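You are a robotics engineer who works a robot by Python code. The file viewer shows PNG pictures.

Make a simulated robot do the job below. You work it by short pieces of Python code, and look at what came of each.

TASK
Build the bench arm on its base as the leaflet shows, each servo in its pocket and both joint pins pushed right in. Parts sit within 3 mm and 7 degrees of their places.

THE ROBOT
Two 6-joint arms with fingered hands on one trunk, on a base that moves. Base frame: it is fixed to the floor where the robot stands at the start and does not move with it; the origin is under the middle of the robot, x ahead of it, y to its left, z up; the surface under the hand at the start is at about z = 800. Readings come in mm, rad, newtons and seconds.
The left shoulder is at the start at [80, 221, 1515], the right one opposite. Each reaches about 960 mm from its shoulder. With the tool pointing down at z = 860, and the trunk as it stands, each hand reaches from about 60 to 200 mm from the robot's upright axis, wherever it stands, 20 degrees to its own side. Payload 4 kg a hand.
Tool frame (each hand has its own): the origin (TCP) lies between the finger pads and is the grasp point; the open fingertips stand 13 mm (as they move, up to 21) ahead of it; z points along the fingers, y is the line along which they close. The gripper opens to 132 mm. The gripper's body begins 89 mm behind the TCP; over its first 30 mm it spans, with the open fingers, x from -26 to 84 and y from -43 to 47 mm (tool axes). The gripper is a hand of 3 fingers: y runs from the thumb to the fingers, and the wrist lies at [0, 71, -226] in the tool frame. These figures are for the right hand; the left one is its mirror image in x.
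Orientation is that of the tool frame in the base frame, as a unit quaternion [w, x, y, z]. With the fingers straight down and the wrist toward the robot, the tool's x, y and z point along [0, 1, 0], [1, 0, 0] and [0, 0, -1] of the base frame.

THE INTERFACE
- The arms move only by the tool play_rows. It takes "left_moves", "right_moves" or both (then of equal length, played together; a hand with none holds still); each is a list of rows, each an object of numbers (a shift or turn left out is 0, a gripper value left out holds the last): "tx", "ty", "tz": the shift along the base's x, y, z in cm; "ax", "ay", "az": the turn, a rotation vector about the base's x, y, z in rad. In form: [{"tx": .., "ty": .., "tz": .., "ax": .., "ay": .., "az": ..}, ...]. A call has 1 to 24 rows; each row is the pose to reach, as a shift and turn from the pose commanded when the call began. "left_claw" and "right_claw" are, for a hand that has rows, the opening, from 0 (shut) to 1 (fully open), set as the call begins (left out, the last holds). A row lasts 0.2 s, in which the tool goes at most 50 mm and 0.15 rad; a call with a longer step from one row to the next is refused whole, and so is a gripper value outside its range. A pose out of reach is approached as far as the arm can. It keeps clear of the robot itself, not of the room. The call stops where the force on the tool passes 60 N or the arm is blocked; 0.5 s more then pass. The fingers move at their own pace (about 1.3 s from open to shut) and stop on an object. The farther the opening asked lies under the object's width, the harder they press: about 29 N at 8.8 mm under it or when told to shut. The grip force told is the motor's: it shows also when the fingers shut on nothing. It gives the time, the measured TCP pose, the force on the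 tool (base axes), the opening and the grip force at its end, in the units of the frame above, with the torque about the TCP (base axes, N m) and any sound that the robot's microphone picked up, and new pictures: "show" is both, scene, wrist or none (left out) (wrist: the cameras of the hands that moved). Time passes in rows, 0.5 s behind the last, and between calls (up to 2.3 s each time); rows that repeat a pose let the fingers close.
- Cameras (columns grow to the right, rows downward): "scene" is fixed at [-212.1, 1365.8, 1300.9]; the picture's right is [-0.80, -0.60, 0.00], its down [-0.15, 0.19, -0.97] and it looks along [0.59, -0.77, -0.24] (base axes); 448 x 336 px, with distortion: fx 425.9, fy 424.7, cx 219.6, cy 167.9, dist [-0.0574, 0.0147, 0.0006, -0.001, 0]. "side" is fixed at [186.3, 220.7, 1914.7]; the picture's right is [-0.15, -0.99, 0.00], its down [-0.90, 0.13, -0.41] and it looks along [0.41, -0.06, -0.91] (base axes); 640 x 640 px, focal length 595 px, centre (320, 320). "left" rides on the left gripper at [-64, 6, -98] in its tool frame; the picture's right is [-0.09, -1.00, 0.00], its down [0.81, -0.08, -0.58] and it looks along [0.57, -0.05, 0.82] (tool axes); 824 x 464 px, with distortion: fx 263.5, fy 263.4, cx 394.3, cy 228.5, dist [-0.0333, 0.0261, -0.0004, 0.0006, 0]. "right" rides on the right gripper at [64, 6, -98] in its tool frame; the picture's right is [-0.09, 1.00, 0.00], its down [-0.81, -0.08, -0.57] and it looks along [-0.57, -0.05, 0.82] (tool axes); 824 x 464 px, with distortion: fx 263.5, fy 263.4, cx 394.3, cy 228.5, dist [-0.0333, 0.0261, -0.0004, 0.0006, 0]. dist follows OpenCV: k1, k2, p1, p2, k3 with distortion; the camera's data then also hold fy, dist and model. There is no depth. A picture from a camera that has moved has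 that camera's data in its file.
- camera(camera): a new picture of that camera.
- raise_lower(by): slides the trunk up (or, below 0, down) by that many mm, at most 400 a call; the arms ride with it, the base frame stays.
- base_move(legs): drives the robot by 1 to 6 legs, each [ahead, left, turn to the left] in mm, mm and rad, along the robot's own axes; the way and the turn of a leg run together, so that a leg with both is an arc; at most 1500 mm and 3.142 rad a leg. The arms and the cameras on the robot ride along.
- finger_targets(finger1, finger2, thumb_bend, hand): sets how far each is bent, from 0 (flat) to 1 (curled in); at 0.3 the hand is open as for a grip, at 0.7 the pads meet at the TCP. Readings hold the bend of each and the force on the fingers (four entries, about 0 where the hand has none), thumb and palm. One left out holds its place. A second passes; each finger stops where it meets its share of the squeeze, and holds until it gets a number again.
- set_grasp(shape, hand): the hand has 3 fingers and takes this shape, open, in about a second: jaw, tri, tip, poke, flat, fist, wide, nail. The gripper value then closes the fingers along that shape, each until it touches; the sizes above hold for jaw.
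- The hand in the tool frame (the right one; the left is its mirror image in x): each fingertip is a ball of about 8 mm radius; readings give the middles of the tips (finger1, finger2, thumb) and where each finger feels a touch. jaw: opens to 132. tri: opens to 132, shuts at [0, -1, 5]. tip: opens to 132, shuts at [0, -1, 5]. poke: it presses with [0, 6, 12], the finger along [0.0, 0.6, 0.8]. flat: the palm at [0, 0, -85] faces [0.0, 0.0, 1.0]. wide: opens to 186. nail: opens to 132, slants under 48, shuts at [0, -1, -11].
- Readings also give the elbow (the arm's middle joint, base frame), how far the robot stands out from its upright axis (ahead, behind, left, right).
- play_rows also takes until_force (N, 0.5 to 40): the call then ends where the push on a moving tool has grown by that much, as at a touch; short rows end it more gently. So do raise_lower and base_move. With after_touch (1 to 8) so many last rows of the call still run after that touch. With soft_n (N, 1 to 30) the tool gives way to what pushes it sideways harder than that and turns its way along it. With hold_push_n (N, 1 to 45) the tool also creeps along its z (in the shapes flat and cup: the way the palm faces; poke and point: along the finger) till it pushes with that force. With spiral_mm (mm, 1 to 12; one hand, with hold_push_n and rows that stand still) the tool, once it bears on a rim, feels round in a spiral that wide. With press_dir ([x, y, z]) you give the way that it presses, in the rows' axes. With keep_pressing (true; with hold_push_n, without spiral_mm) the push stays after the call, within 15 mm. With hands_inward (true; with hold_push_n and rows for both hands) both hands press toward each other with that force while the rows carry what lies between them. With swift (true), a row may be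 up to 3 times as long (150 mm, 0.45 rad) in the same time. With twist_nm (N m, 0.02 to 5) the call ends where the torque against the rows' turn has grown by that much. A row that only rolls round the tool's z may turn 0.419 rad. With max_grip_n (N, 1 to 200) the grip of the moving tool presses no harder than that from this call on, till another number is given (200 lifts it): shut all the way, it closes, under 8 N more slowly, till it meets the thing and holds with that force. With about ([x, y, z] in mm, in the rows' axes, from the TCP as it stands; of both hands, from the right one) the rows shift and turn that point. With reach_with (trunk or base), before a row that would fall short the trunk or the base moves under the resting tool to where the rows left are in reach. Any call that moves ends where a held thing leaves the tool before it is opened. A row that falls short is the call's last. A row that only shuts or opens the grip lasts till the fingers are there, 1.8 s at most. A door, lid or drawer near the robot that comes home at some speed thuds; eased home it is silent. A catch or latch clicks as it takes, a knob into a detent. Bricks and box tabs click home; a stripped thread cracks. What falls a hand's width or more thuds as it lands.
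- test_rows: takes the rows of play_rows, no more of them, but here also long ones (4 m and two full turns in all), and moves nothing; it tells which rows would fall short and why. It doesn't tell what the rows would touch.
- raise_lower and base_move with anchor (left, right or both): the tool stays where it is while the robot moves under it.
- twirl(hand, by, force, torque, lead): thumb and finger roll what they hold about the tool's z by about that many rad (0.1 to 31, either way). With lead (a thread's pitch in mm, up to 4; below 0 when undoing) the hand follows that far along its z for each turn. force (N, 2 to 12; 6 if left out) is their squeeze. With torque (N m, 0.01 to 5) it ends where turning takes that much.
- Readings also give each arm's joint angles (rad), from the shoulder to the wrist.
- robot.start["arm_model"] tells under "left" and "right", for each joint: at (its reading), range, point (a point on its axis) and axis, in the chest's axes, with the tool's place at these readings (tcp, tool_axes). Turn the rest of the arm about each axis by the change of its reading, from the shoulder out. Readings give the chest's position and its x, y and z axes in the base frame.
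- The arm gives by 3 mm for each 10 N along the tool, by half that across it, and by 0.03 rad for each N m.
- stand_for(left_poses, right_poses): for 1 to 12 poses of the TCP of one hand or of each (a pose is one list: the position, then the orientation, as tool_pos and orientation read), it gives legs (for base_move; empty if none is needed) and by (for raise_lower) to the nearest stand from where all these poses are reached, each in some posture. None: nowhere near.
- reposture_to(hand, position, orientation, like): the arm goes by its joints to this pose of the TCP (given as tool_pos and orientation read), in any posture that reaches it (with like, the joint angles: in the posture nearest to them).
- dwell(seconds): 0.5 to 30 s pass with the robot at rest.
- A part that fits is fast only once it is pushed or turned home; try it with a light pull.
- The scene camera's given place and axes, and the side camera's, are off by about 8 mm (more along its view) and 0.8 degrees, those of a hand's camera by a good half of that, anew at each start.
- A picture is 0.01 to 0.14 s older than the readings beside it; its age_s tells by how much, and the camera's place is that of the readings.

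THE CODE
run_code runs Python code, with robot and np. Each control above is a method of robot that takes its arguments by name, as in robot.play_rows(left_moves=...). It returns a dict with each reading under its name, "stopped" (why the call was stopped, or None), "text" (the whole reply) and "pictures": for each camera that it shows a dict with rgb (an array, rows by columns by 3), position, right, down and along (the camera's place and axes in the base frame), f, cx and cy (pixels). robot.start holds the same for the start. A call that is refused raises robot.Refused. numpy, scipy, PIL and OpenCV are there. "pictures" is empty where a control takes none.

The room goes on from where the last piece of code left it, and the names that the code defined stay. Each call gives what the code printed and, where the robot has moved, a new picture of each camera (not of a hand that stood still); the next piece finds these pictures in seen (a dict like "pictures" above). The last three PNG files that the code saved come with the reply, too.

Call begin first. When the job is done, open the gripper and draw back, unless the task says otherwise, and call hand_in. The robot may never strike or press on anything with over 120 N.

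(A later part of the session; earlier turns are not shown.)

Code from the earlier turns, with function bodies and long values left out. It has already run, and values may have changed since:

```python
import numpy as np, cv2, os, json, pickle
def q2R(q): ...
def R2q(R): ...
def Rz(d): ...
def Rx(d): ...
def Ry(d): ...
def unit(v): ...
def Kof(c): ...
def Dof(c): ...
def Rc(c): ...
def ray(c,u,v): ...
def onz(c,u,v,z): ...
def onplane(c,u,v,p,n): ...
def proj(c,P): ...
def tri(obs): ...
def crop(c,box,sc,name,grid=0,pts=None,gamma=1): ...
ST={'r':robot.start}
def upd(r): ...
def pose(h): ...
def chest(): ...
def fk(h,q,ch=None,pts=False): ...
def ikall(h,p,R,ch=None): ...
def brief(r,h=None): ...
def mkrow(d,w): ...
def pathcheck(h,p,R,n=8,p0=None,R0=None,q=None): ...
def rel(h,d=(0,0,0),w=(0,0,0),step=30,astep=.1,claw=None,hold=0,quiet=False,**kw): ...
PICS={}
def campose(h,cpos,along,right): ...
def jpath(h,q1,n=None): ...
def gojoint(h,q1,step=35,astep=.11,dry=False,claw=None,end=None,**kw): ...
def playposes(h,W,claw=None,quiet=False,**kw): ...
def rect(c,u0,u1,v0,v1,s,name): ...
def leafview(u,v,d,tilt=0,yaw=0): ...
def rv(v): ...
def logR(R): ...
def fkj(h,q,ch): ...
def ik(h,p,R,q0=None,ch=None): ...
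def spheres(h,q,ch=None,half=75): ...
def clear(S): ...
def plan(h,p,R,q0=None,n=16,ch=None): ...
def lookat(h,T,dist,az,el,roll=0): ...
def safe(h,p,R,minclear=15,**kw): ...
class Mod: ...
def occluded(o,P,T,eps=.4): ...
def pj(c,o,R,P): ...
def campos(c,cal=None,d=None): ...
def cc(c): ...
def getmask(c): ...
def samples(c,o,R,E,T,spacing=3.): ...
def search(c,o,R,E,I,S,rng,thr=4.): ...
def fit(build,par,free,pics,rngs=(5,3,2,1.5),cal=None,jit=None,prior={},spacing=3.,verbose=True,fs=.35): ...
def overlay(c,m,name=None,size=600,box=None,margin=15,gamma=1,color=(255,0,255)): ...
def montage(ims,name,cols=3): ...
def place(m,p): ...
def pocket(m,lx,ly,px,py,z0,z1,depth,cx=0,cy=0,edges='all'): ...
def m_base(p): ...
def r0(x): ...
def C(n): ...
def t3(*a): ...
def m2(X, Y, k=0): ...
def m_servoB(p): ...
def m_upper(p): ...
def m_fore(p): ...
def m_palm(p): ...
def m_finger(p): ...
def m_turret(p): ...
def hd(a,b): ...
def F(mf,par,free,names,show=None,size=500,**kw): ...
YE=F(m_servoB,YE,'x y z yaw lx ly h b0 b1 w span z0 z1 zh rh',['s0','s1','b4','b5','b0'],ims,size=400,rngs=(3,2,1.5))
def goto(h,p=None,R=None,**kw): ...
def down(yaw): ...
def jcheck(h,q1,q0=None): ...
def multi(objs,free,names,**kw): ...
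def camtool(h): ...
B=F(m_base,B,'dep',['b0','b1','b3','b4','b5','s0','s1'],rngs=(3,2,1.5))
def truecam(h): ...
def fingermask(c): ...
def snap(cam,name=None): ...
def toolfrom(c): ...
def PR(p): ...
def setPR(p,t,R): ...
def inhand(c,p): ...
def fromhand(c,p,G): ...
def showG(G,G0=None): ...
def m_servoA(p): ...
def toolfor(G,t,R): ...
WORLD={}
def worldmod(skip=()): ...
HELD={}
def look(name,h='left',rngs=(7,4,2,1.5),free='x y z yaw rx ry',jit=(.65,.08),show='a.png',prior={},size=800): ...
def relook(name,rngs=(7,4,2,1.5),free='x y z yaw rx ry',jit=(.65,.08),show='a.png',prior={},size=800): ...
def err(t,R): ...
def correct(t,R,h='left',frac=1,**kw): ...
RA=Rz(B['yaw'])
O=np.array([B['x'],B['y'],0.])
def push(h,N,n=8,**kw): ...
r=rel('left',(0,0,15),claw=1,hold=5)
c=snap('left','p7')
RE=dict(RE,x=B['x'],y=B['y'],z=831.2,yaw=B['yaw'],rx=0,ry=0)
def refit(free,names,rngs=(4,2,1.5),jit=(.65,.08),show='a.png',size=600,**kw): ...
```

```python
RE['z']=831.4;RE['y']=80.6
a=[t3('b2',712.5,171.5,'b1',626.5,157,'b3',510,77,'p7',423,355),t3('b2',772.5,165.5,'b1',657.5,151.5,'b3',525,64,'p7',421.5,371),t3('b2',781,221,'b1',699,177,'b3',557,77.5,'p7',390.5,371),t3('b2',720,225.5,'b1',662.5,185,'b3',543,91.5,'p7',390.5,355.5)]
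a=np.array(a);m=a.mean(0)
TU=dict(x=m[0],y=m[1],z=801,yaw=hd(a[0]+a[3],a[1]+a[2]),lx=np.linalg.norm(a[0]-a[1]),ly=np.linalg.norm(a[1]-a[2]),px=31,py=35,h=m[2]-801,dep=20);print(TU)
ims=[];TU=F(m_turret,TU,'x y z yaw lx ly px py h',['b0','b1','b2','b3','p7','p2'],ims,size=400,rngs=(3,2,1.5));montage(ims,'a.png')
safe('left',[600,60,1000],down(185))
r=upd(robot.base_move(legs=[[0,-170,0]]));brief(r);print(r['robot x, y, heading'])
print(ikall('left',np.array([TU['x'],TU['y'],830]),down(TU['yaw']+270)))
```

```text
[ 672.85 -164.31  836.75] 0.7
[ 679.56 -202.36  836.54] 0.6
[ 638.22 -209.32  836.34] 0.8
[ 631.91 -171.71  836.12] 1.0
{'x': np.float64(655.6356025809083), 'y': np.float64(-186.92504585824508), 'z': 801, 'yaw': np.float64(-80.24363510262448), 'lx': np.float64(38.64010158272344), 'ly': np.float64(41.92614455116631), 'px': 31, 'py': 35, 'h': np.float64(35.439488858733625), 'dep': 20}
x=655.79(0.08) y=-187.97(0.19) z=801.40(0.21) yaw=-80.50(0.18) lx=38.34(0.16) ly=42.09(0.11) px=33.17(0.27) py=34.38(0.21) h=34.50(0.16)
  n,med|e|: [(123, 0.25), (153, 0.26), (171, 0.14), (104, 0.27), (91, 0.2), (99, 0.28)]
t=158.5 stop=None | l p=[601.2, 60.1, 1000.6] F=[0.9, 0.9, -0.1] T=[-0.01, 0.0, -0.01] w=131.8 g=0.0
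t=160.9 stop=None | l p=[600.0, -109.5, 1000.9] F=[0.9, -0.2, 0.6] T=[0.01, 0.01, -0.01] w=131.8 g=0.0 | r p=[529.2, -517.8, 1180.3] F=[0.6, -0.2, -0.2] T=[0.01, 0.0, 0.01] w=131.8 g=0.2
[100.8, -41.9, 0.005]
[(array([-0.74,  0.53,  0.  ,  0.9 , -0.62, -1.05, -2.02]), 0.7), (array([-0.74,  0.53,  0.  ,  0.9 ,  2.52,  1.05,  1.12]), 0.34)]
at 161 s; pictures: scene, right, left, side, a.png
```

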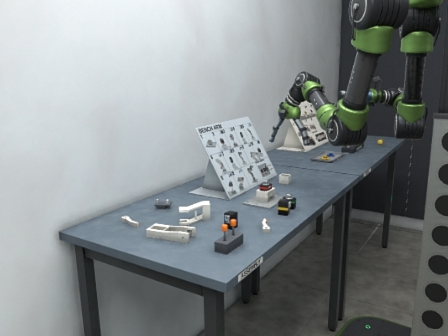

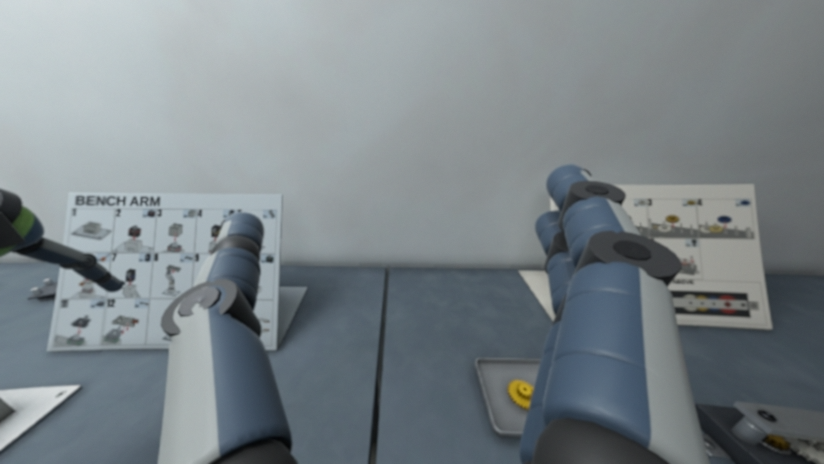

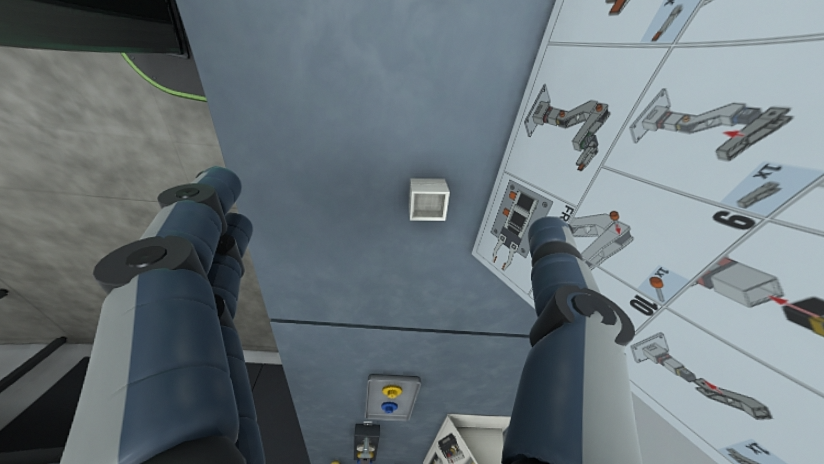

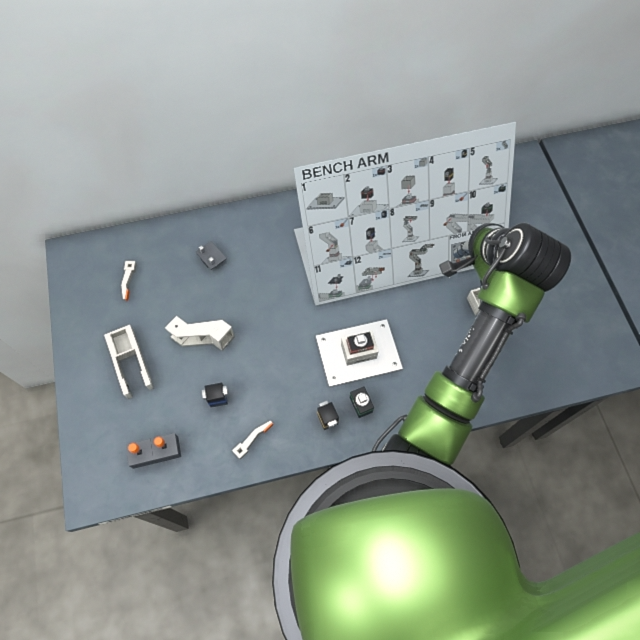

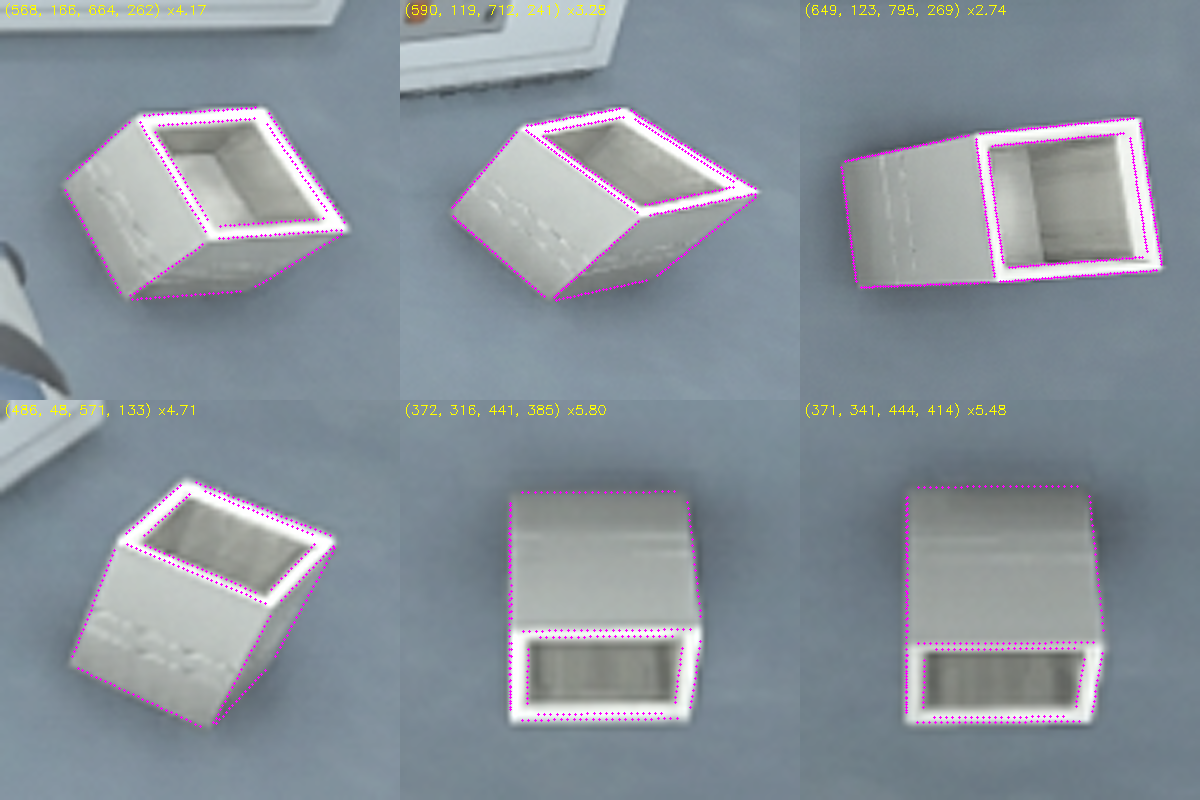

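```python
def pocket(m,lx,ly,px,py,z0,z1,depth,cx=0,cy=0,edges='all',rim=False):
    m.cbox(lx,ly,z0,z1,edges=edges,solid=False,cx=cx,cy=cy)
    if rim: m.cbox(px,py,z1-depth,z1,edges='t',solid=False,cx=cx,cy=cy)
    m.box(cx-lx/2,cx-px/2,cy-ly/2,cy+ly/2,z0,z1,edges='');m.box(cx+px/2,cx+lx/2,cy-ly/2,cy+ly/2,z0,z1,edges='')
    m.box(cx-lx/2,cx+lx/2,cy-ly/2,cy-py/2,z0,z1,edges='');m.box(cx-lx/2,cx+lx/2,cy+py/2,cy+ly/2,z0,z1,edges='')
    m.cbox(lx,ly,z0,z1-depth,edges='',cx=cx,cy=cy)
    return m
TU.update(px=30,py=34.3)
safe('left',[620,-200,910],down(215),claw=58/132,hold=3);snap('left','t0')
safe('left',[630,-150,900],down(165),hold=2);snap('left','t1')
safe('left',[TU['x'],TU['y'],865],down(TU['yaw']+270),hold=2);c=snap('left','t2')
ims=[];TU=F(m_turret,TU,'x y z yaw lx ly h',['t0','t1','t2','b1','b2','b3'],ims,size=500,rngs=(3,2,1.5),jit=(.5,.06));montage(ims,'a.png')
print(toolfrom(c)[0],c['tp'])
```

```text
t=163.0 stop=None | l p=[621.0, -201.2, 909.6] F=[-1.0, -0.2, -0.5] T=[0.0, 0.01, -0.01] w=57.5 g=0.0
t=165.3 stop=None | l p=[629.4, -149.6, 901.1] F=[-1.0, 0.7, -0.9] T=[0.02, -0.02, 0.03] w=57.4 g=0.0
t=166.9 stop=None | l p=[655.5, -189.5, 863.6] F=[-0.2, 0.4, 0.6] T=[-0.03, -0.05, -0.01] w=57.4 g=0.2
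x=655.46(0.28) y=-186.55(0.42) z=801.50(0.54) yaw=-80.40(0.13) lx=38.02(0.14) ly=41.91(0.13) h=34.30(0.17)
  n,med|e|: [(119, 0.09), (85, 0.07), (94, 0.13), (109, 0.17), (122, 0.14), (75, 0.12)]
[ 657.28 -189.6   864.75] [ 655.5 -189.5  863.6]
at 167 s; pictures: scene, left, side, a.png
```

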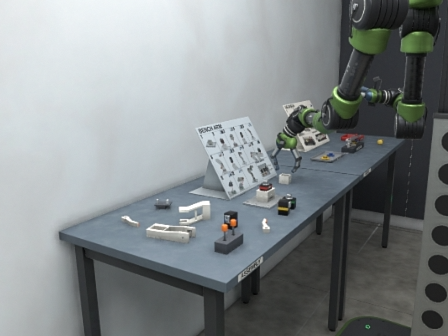

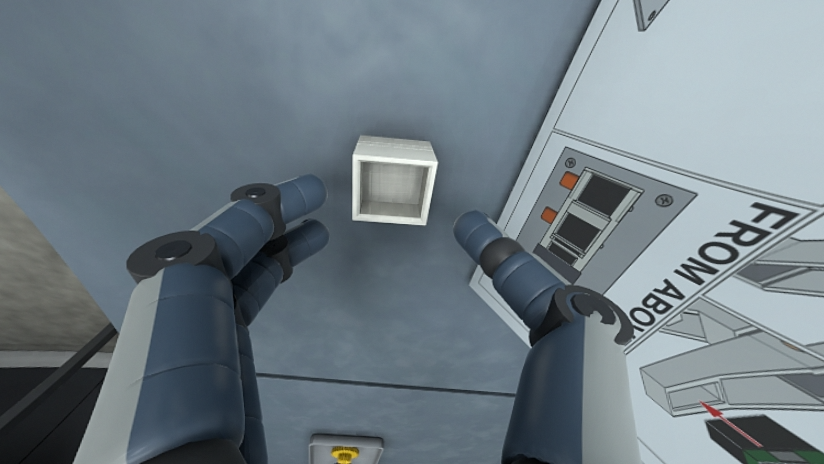

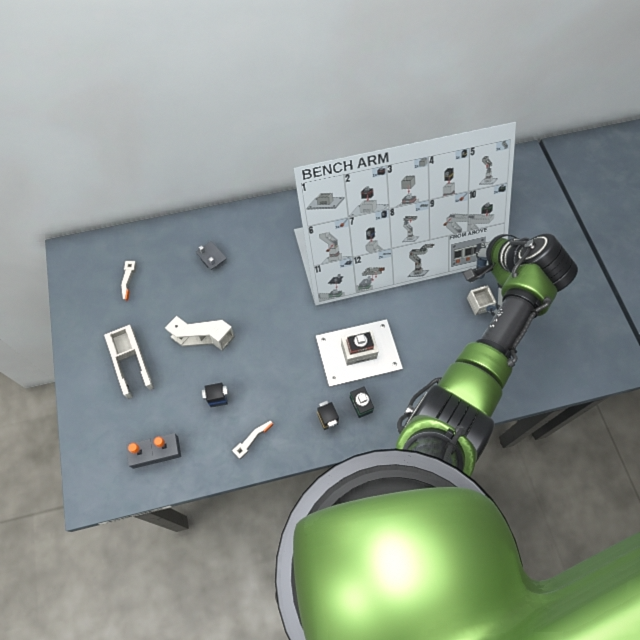

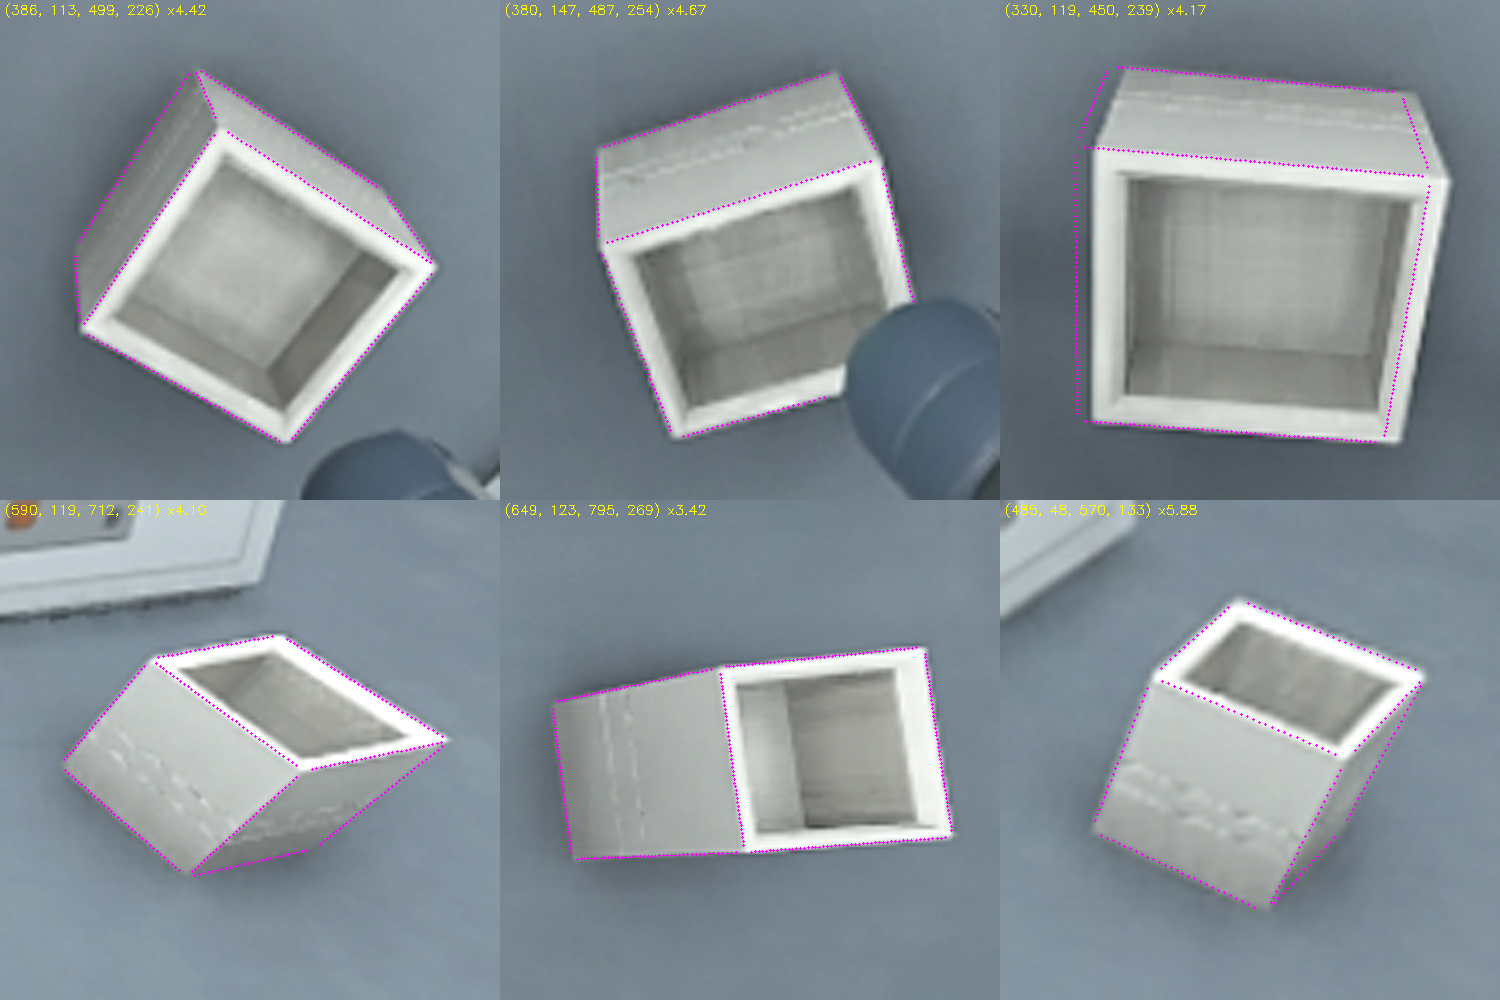

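```python
c=PICS['t2'];c.pop('d')
ims=[];TU=F(m_turret,TU,'x y z yaw lx ly h',['t0','t1','t2','b1','b2','b3'],ims,size=500,rngs=(8,5,3,1.5),jit=(.7,.06));print(c['d'])
tp,tR=toolfrom(c);print(tp,c['tp'])
def servo_to(c,p,R,h='left',**kw):
    tp,tR=toolfrom(c); kw.setdefault('step',6); kw.setdefault('astep',.05)
    return rel(h,np.array(p)-tp,logR(R@tR.T),**kw)
if abs(tp[0]-TU['x'])<3 and abs(tp[1]-TU['y'])<5:
    servo_to(c,[TU['x'],TU['y'],850],down(TU['yaw']+270))
    rel('left',(0,0,-20),step=5,until_force=4)
    r=rel('left',claw=0,hold=6,max_grip_n=20);print(r['left_fingertips'],r['left_finger forces'])
    c=snap('left','t3');T2=F(m_turret,TU,'x y z yaw rx ry',['t3'],ims,size=500,rngs=(8,4,2,1.5));G=inhand(c,T2);showG(G)
    HELD.update(mf=m_turret,p=T2,G=G)
montage(ims[2:3]+ims[6:],'a.png')
```

```text
x=655.94(0.37) y=-186.61(0.54) z=801.32(0.65) yaw=-80.38(0.13) lx=38.04(0.15) ly=42.02(0.15) h=34.33(0.17)
  n,med|e|: [(119, 0.07), (86, 0.06), (130, 0.13), (109, 0.16), (122, 0.12), (76, 0.11)]
[-1.33 -0.48 -0.24  0.    0.03 -0.01]
[ 655.69 -190.04  864.49] [ 655.5 -189.5  863.6]
t=167.8 stop=None | l p=[656.3, -185.6, 849.7] F=[0.9, 0.1, -0.1] T=[0.0, -0.03, -0.03] w=57.4 g=0.0
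t=169.1 stop=None | l p=[655.8, -185.7, 830.2] F=[-0.3, 0.8, -0.5] T=[0.0, 0.01, 0.01] w=57.4 g=0.1
t=171.2 stop=None | l p=[655.7, -185.7, 830.0] F=[1.0, 1.0, 0.3] T=[0.0, 0.04, -0.03] w=39.3 g=20.0
[[-12.6, 26.6, 5.1], [12.6, 26.8, 5.0], [0.3, -27.4, 2.5]] [9.1, 9.2, 0.1, 0.1, 18.5, 0.1]
Traceback (most recent call last):
  File "code47", line 12, in <module>
    c=snap('left','t3');T2=F(m_turret,TU,'x y z yaw rx ry',['t3'],ims,size=500,rngs=(8,4,2,1.5));G=inhand(c,T2);showG(G)
                           ~^^^^^^^^^^^^^^^^^^^^^^^^^^^^^^^^^^^^^^^^^^^^^^^^^^^^^^^^^^^^^^^^^^^^
  File "code29", line 76, in F
    par=fit(lambda p:place(mf(p),p),par,free.split(),pics,**kw)
KeyError: 'rx'
at 171 s; pictures: scene, left, side
```

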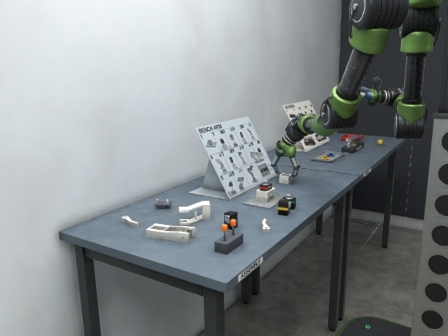

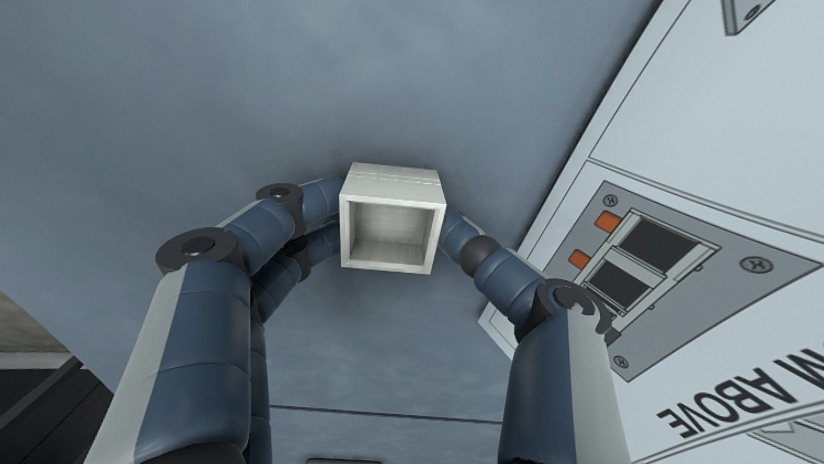

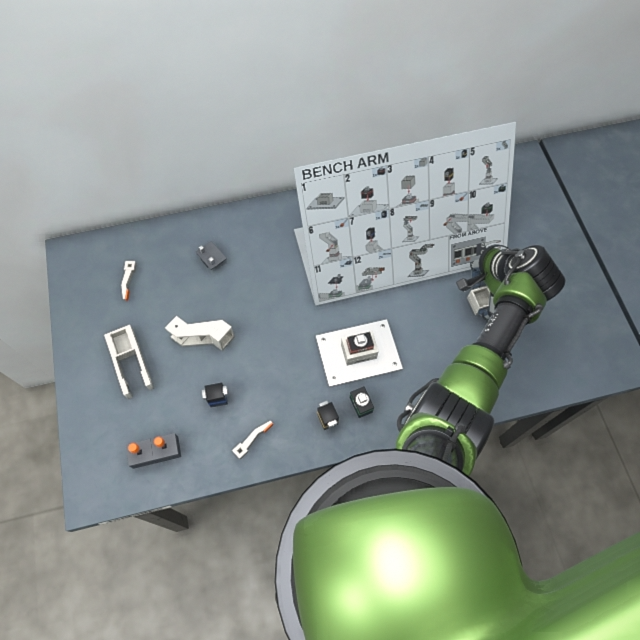

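```python
TU.update(rx=0,ry=0);c=PICS['t3']
T2=F(m_turret,TU,'x y z yaw rx ry',['t3'],rngs=(8,4,2,1.5));G=inhand(c,T2);showG(G)
HELD.update(mf=m_turret,p=T2,G=G)
rel('left',(0,0,30),step=8,quiet=True);rel('left',(-30,0,85),step=20)
ZH=RE['z']+RE['hh'];print('horn top',ZH)
p,R=toolfor(G,O+[0,0,ZH+35],RA);safe('left',p,R,step=25,hold=2)
look('t4',rngs=(8,4,2,1.5));err(O+[0,0,ZH+35],RA);print(ST['r']['left_joint angles'])
```

```text
x=656.49(0.20) y=-187.29(0.13) z=801.62(0.18) yaw=-80.74(0.31) rx=1.52(0.46) ry=-0.48(0.14)
  n,med|e|: [(123, 0.15)]
in hand t [ 0.74 -0.81 28.3 ] 
t=173.9 stop=None | l p=[625.6, -185.3, 945.3] F=[0.3, -0.5, 0.1] T=[0.03, -0.01, 0.01] w=39.3 g=20.2
horn top 881.3356811331581
t=176.6 stop=None | l p=[590.1, 82.3, 942.6] F=[-0.8, 0.1, -0.2] T=[-0.04, 0.02, 0.0] w=39.2 g=19.8
x=589.15(0.25) y=80.80(0.19) z=915.28(0.24) yaw=-84.94(0.34) rx=-0.48(0.52) ry=0.59(0.18)
  n,med|e|: [(681, 0.2)]
in hand t [ 0.5  -0.97 28.22] change [-0.24 -0.16 -0.08] rot [ 0.04 -0.39  0.1 ]
  d [-0.2   0.6   0.92  0.01  0.03  0.  ] tool [589.1   81.07 943.52] read [590.1  82.3 942.6]
  to target: world [-1.14 -0.25  1.06] assembly XYZ [ 0.15 -1.15  1.06] rot deg (assembly) [ 0.48 -0.59 -0.12]
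[-0.297, -0.014, 0.0, 1.995, -0.248, -1.361, -2.782]
at 177 s; pictures: scene, left, side, a.png
```

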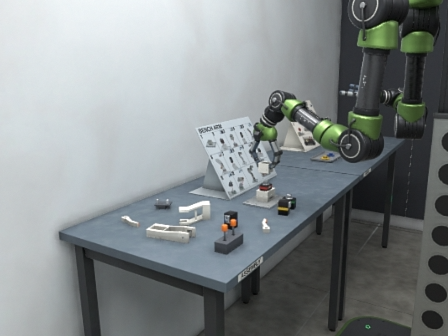

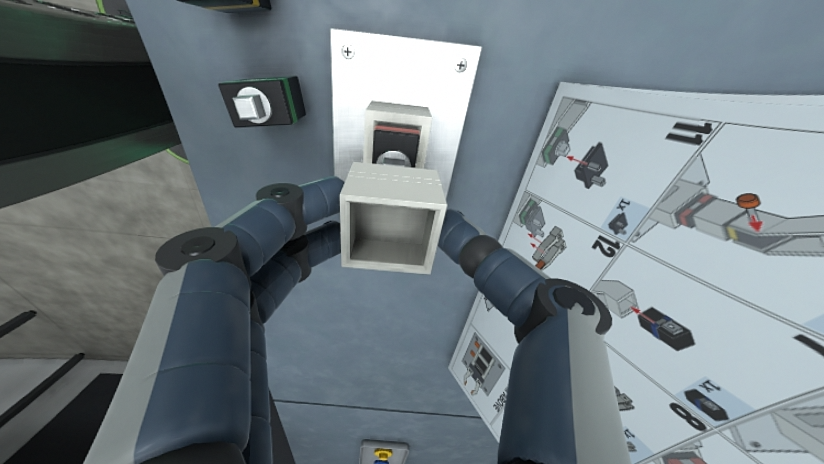

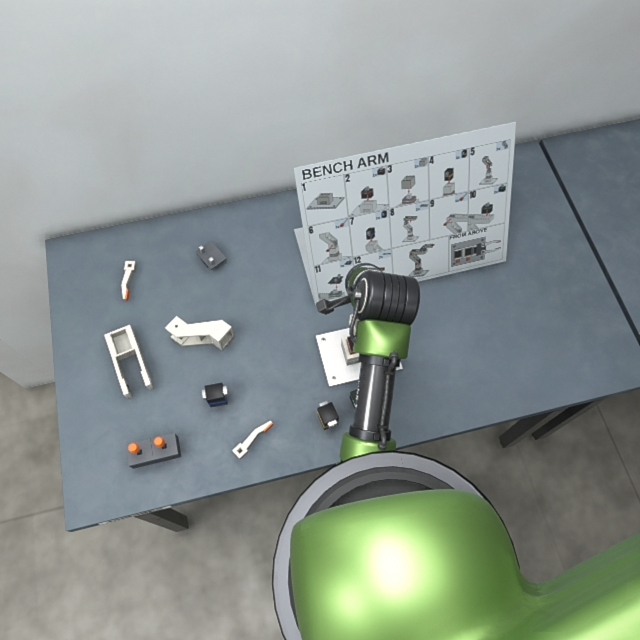

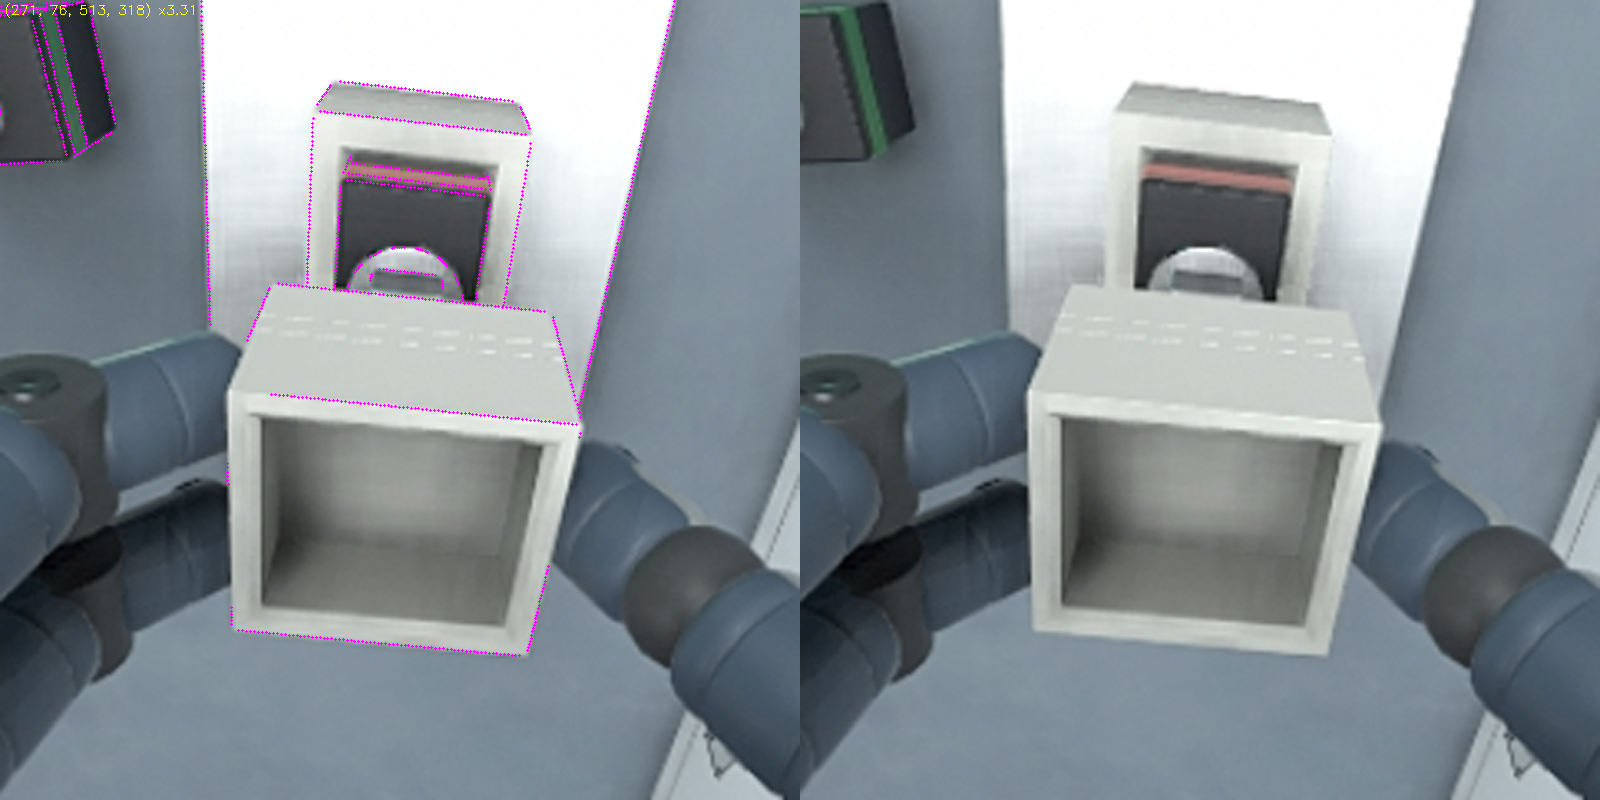

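```python
OR=np.array([RE['x'],RE['y'],0])
correct(OR+[0,0,ZH+4],RA)
look('t5',rngs=(5,3,1.5),show=None);d,w=err(OR+[0,0,ZH+4],RA)
if np.linalg.norm(d[:2])>.4: correct(OR+[0,0,ZH+3],RA)
r=rel('left',(0,0,-19),step=1.2,until_force=4)
look('t6',rngs=(5,3,1.5));err(OR+[0,0,RE['z']+RE['h']+RE['hd']],RA)
```

```text
to target: world [ -1.21  -0.2  -29.94] assembly XYZ [  0.09  -1.23 -29.94] rot deg (assembly) [ 0.48 -0.59 -0.12]
t=178.0 stop=None | l p=[587.6, 83.2, 914.7] F=[0.5, -0.7, -0.8] T=[-0.02, 0.03, 0.03] w=39.2 g=19.7
x=587.27(0.25) y=81.21(0.16) z=886.67(0.22) yaw=-84.71(0.35) rx=0.14(0.55) ry=-0.06(0.17)
  n,med|e|: [(712, 0.19)]
in hand t [ 0.46 -1.01 28.21] change [-0.03 -0.04 -0.02] rot [ 0.2  -0.06 -0.18]
  d [-0.3  -0.96 -0.13 -0.08  0.06  0.04] tool [586.96  81.77 914.89] read [587.6  83.2 914.7]
  to target: world [ 0.66 -0.61 -1.33] assembly XYZ [ 0.66  0.6  -1.33] rot deg (assembly) [-0.14  0.06 -0.34]
  to target: world [ 0.66 -0.61 -2.33] assembly XYZ [ 0.66  0.6  -2.33] rot deg (assembly) [-0.14  0.06 -0.34]
t=178.6 stop=None | l p=[586.9, 81.1, 912.2] F=[-0.1, 0.2, -0.4] T=[-0.01, 0.0, 0.01] w=39.2 g=19.7
t=182.0 stop=stopped in row 15 (left hand): the force on the tool changed by as much as was asked; the commanded pose now lies on the row's line, as far along as the tool got | l p=[588.1, 83.7, 899.2] F=[1.6, 2.6, 0.7] T=[-0.01, -0.16, 0.0] w=38.6 g=20.0 heard=snap, snap
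x=588.19(0.24) y=80.66(0.15) z=870.81(0.21) yaw=-85.15(0.36) rx=0.19(0.55) ry=0.03(0.16)
  n,med|e|: [(747, 0.21)]
in hand t [ 0.36 -1.91 28.37] change [-0.11 -0.9   0.16] rot [-0.08  0.11 -0.09]
  d [-1.12  0.13  0.62 -0.02  0.07 -0.02] tool [586.94  80.93 899.22] read [588.1  83.7 899.2]
  to target: world [-0.26 -0.06 -0.78] assembly XYZ [ 0.03 -0.26 -0.78] rot deg (assembly) [-0.19 -0.03  0.09]
at 182 s; pictures: scene, left, side, a.png
```

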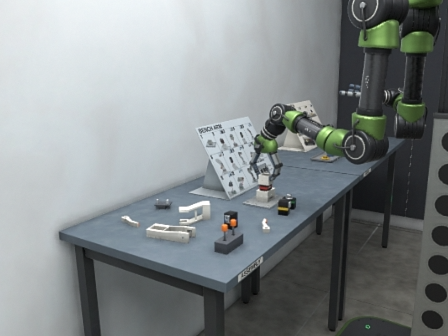

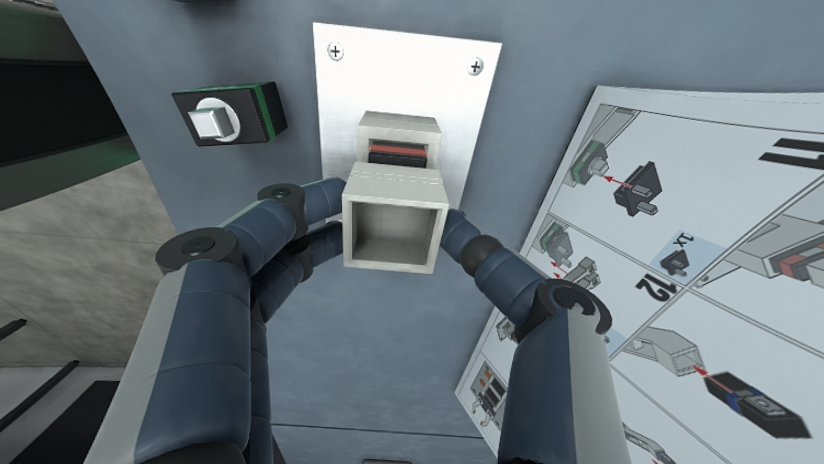

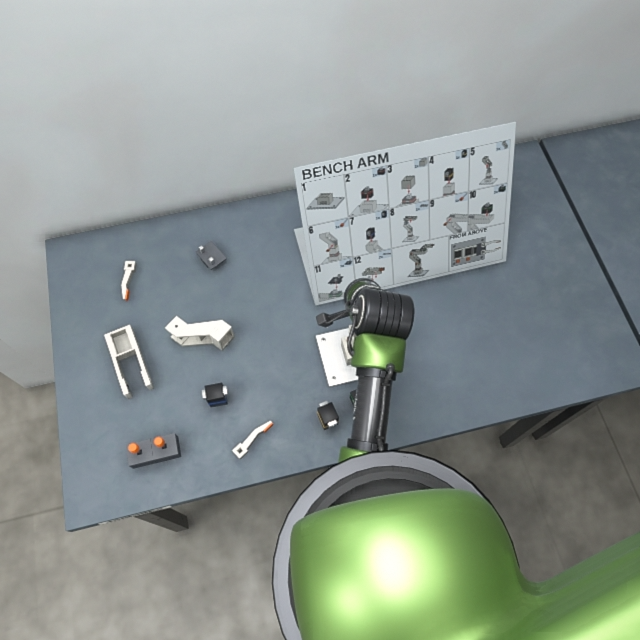

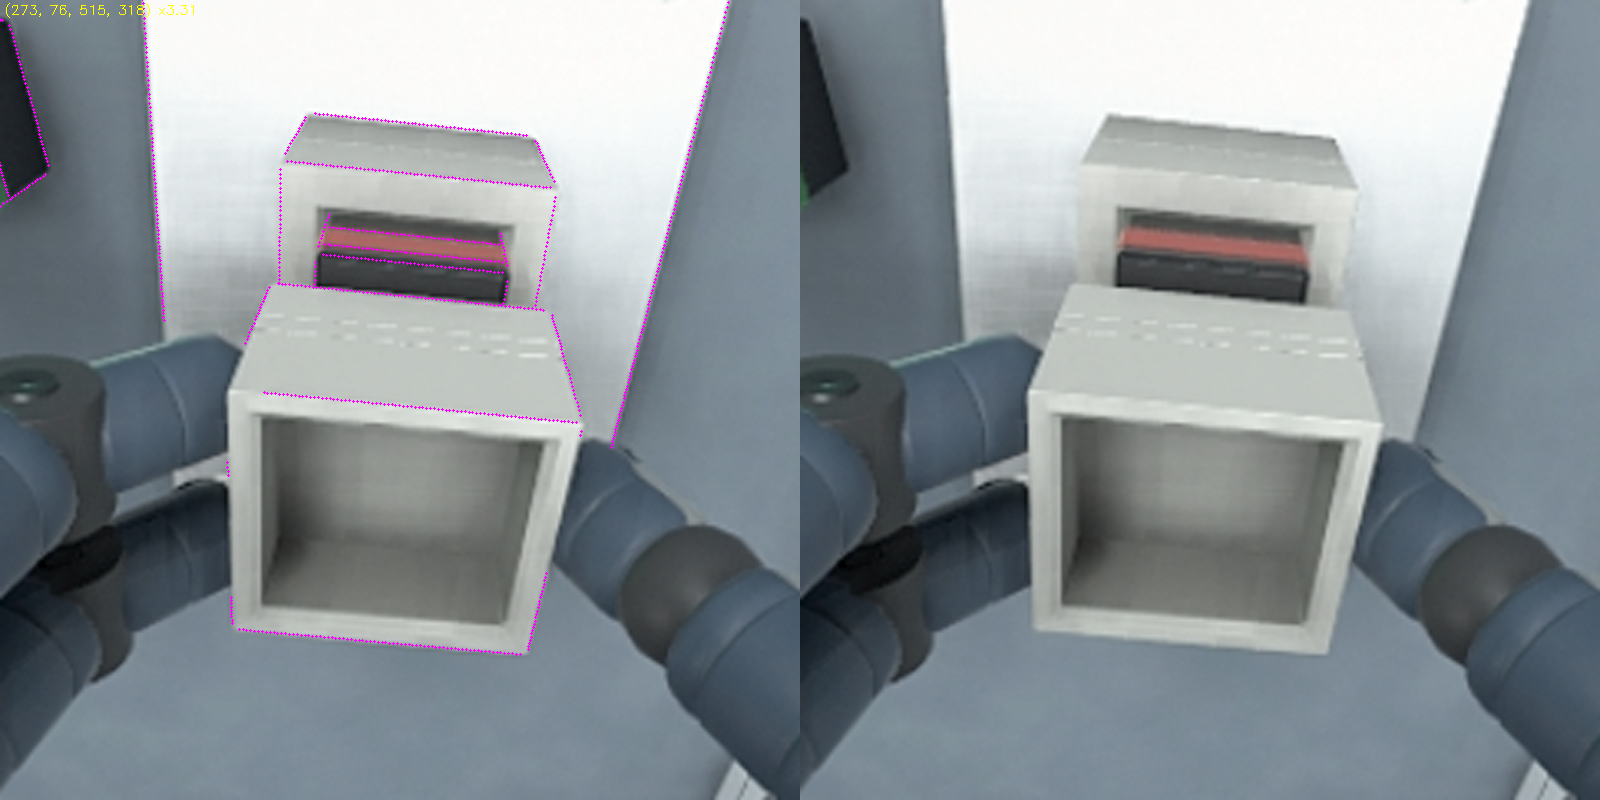

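```python
push('left',8,6)
def pull(h='left',d=(0,0,1.5),n=6,lim=2.5):
    u=unit(d)
    for i in range(n):
        r=rel(h,d,hold=3,quiet=True);f=np.array(r[h+'_mean force']);print(r[h+'_tool_pos'],f,r.get('heard',''))
        if f@u<-lim: return True
    return False
fast_=pull(n=6);print('fast',fast_)
look('t7',rngs=(3,2,1.5),show=None);
```

```text
t=183.3 stop=None | l p=[588.2, 83.5, 898.7] F=[0.1, 4.8, 6.6] T=[0.02, -0.14, 0.06] w=38.7 g=20.1
[]
[588.2, 83.6, 898.9] [-0.27  2.94  3.96] 
[588.1, 83.7, 899.1] [0.41 2.51 2.29] 
[588.1, 83.6, 899.4] [ 1.14  3.35 -1.91] 
[588.0, 83.6, 899.5] [ 1.26  2.96 -4.43] 
fast True
x=588.19(0.24) y=80.70(0.15) z=870.84(0.22) yaw=-85.07(0.36) rx=0.40(0.54) ry=-0.11(0.16)
  n,med|e|: [(740, 0.21)]
in hand t [ 0.35 -2.04 28.65] change [-0.01 -0.13  0.28] rot [ 0.33  0.13 -0.09]
  d [-0.28 -0.21 -0.37 -0.04  0.03  0.02] tool [586.87  80.96 899.54] read [588.   83.6 899.5]
at 187 s; pictures: scene, side
```

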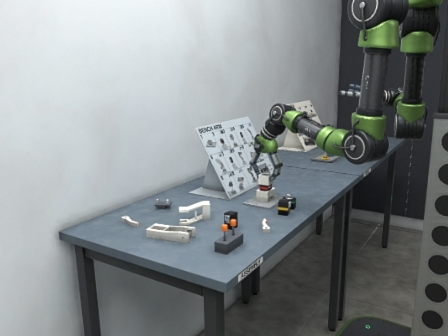

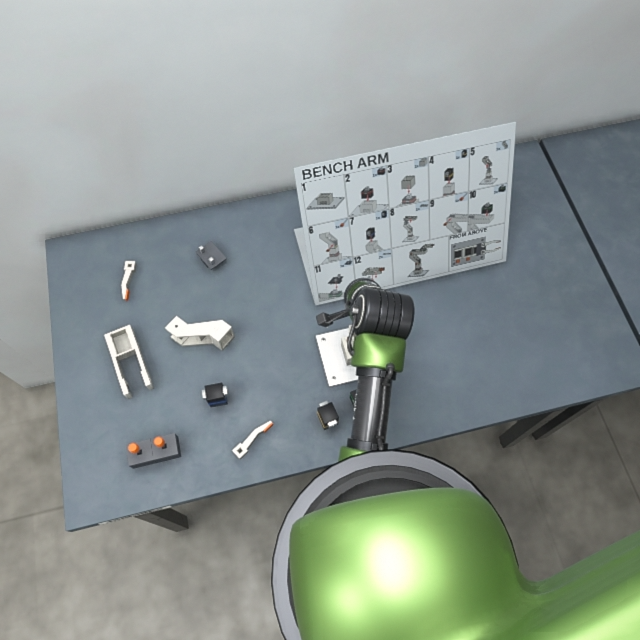

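```python
rel('left',(0,0,-2.5),hold=1,quiet=True)
r=rel('left',claw=62/132,hold=5)
r=rel('left',(0,0,40),step=10,quiet=True)
r=rel('left',(0,0,25),claw=1,hold=4)
c=snap('left','t8')
TU=dict(TU,x=588.15,y=80.65,z=870.8,yaw=B['yaw'],rx=0,ry=0);WORLD['TU']=(m_turret,TU)
refit(dict(TU='x y z yaw'),['t8'])
safe('left',[600,60,1080],down(185))
r=upd(robot.base_move(legs=[[-50,170,0]]));brief(r);print(r['robot x, y, heading'],r['left_joint angles'])
for pp,yaw in (([464,163,830],104),([588,80,930],95),([588,80,1070],95),([500,163,1000],104)):
    print(pp,yaw,ikall('left',np.array(pp,float),down(yaw)))
```

```text
t=189.6 stop=None | l p=[587.1, 80.8, 897.4] F=[0.2, 0.4, -0.6] T=[0.02, 0.01, -0.02] w=61.1 g=0.0
t=192.2 stop=None | l p=[587.6, 80.6, 963.8] F=[-0.6, -0.2, -0.6] T=[0.0, 0.0, 0.0] w=131.4 g=0.1
TU.x=587.99(0.15) TU.y=80.74(0.18) TU.z=870.81(0.44) TU.yaw=-84.98(0.28)
  n,med|e|: [(626, 0.18)]
t=193.6 stop=None | l p=[597.8, 59.7, 1080.5] F=[0.5, -0.9, 0.6] T=[-0.02, 0.0, -0.04] w=131.7 g=0.1
t=196.0 stop=None | l p=[548.4, 228.6, 1080.4] F=[-0.2, 0.3, 0.5] T=[-0.03, -0.01, -0.01] w=131.7 g=0.1 | r p=[477.7, -350.2, 1178.8] F=[-0.8, 0.2, -0.6] T=[0.03, -0.02, 0.01] w=131.8 g=0.1
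[50.0, 130.0, -0.0] [-0.347, 0.182, 0.0, 2.206, -0.276, -1.724, -2.845]
[464, 163, 830] 104 [(array([-0.34, -0.11,  0.  ,  1.76,  0.6 , -1.27,  2.09]), 0.74), (array([-0.34, -0.11,  0.  ,  1.76, -2.54,  1.27, -1.05]), 0.32)]
[588, 80, 930] 95 [(array([-0.4 ,  0.32,  0.  ,  1.52,  0.61, -1.48,  2.12]), 0.53), (array([-0.4 ,  0.32,  0.  ,  1.52, -2.53,  1.48, -1.02]), 0.33)]
[588, 80, 1070] 95 [(array([-0.4 ,  0.45,  0.  ,  1.76,  0.62, -1.78,  2.33]), 0.23), (array([-0.4 ,  0.45,  0.  ,  1.76, -2.52,  1.78, -0.81]), 0.23)]
[500, 163, 1000] 104 [(array([-0.31,  0.07,  0.  ,  2.07,  0.59, -1.7 ,  2.34]), 0.31), (array([-0.31,  0.07,  0.  ,  2.07, -2.56,  1.7 , -0.8 ]), 0.31)]
at 196 s; pictures: scene, right, left, side, a.png
```

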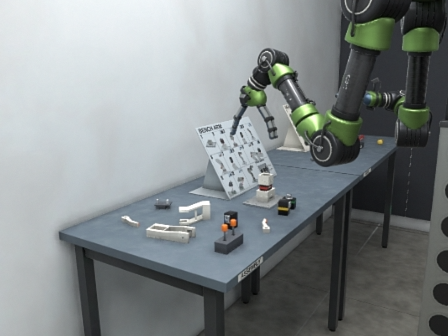

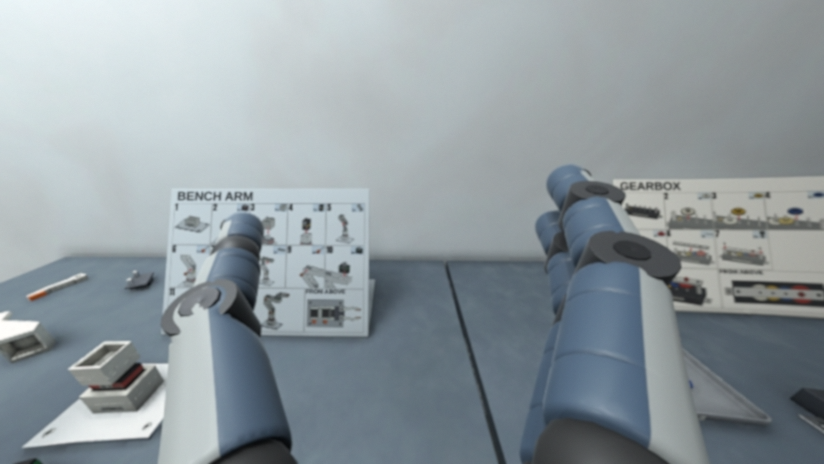

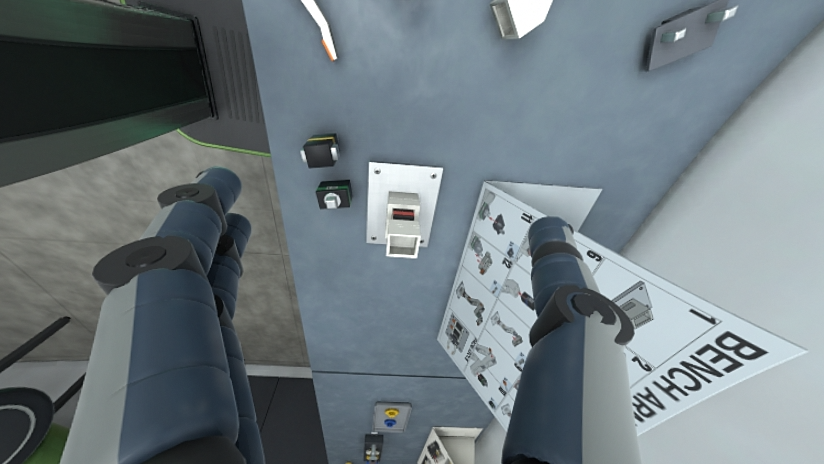

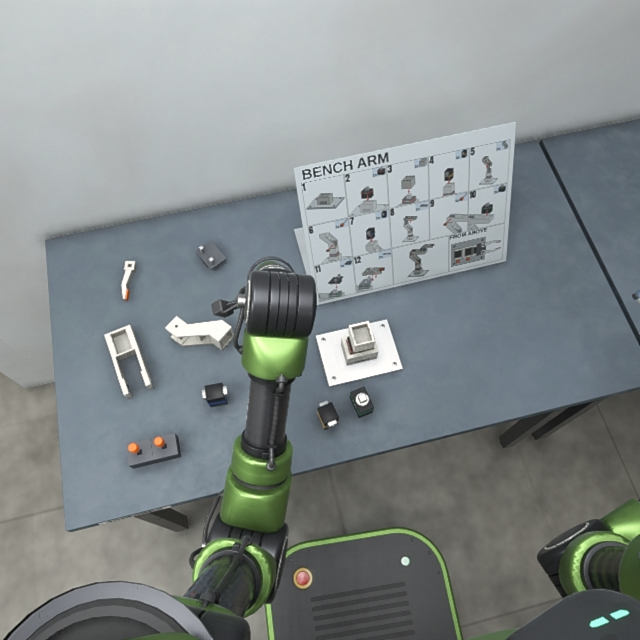

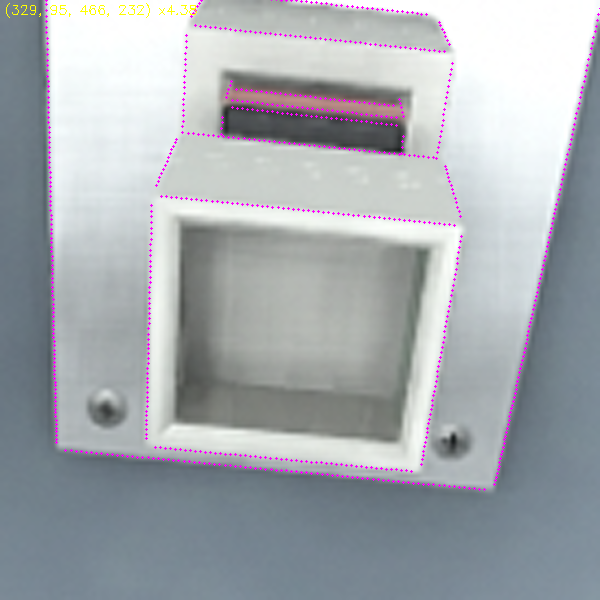

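```python
BOXES=[(-32,32,-23,23,800,906)]
_clear=clear if '_clear' not in globals() else _clear
def clear(S):
    out=[_clear(S)]
    for c,r in S:
        x=RA.T@(c-O)
        for b in BOXES:
            lo=np.array(b[0::2]);hi=np.array(b[1::2]); out.append((np.linalg.norm(np.maximum(0,np.maximum(lo-x,x-hi)))-r,'tower'))
    return min(out)
p=np.array([500,200,1030.]);R=down(104)
q1,e,mg=ik('left',p,R,[-0.31,0.07,0,2.07,0.59,-1.7,2.34])
if jcheck('left',q1)>60:
    gojoint('left',q1,end=(p,R)); print(ST['r']['left_joint angles'])
    safe('left',[YE['x'],YE['y'],885],down(YE['yaw']+180),claw=44/132,hold=3)
    c=snap('left','y0');WORLD['YE']=(m_servoB,YE);YE.update(rx=0,ry=0);refit(dict(YE='x y z yaw'),['y0'],rngs=(7,4,2,1.5));print(toolfrom(c)[0])
```

```text
jpath min [ 499.99  106.22 1030.02] max [ 645.47  225.34 1145.41] clear 115 tower
t=205.1 stop=None | l p=[498.6, 200.4, 1030.3] F=[0.1, -0.1, 0.6] T=[0.0, 0.0, 0.04] w=131.7 g=0.0
[-0.227, 0.082, 0.0, 2.157, 0.627, -1.82, 2.34]
t=207.2 stop=None | l p=[465.5, 165.9, 886.1] F=[0.3, -0.1, 0.9] T=[-0.04, 0.01, -0.02] w=43.9 g=0.1
YE.x=463.93(0.18) YE.y=163.61(0.12) YE.z=801.82(0.41) YE.yaw=-75.84(0.31)
  n,med|e|: [(934, 0.18)]
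[465.05 165.54 886.03]
at 207 s; pictures: scene, left, side, a.png
```

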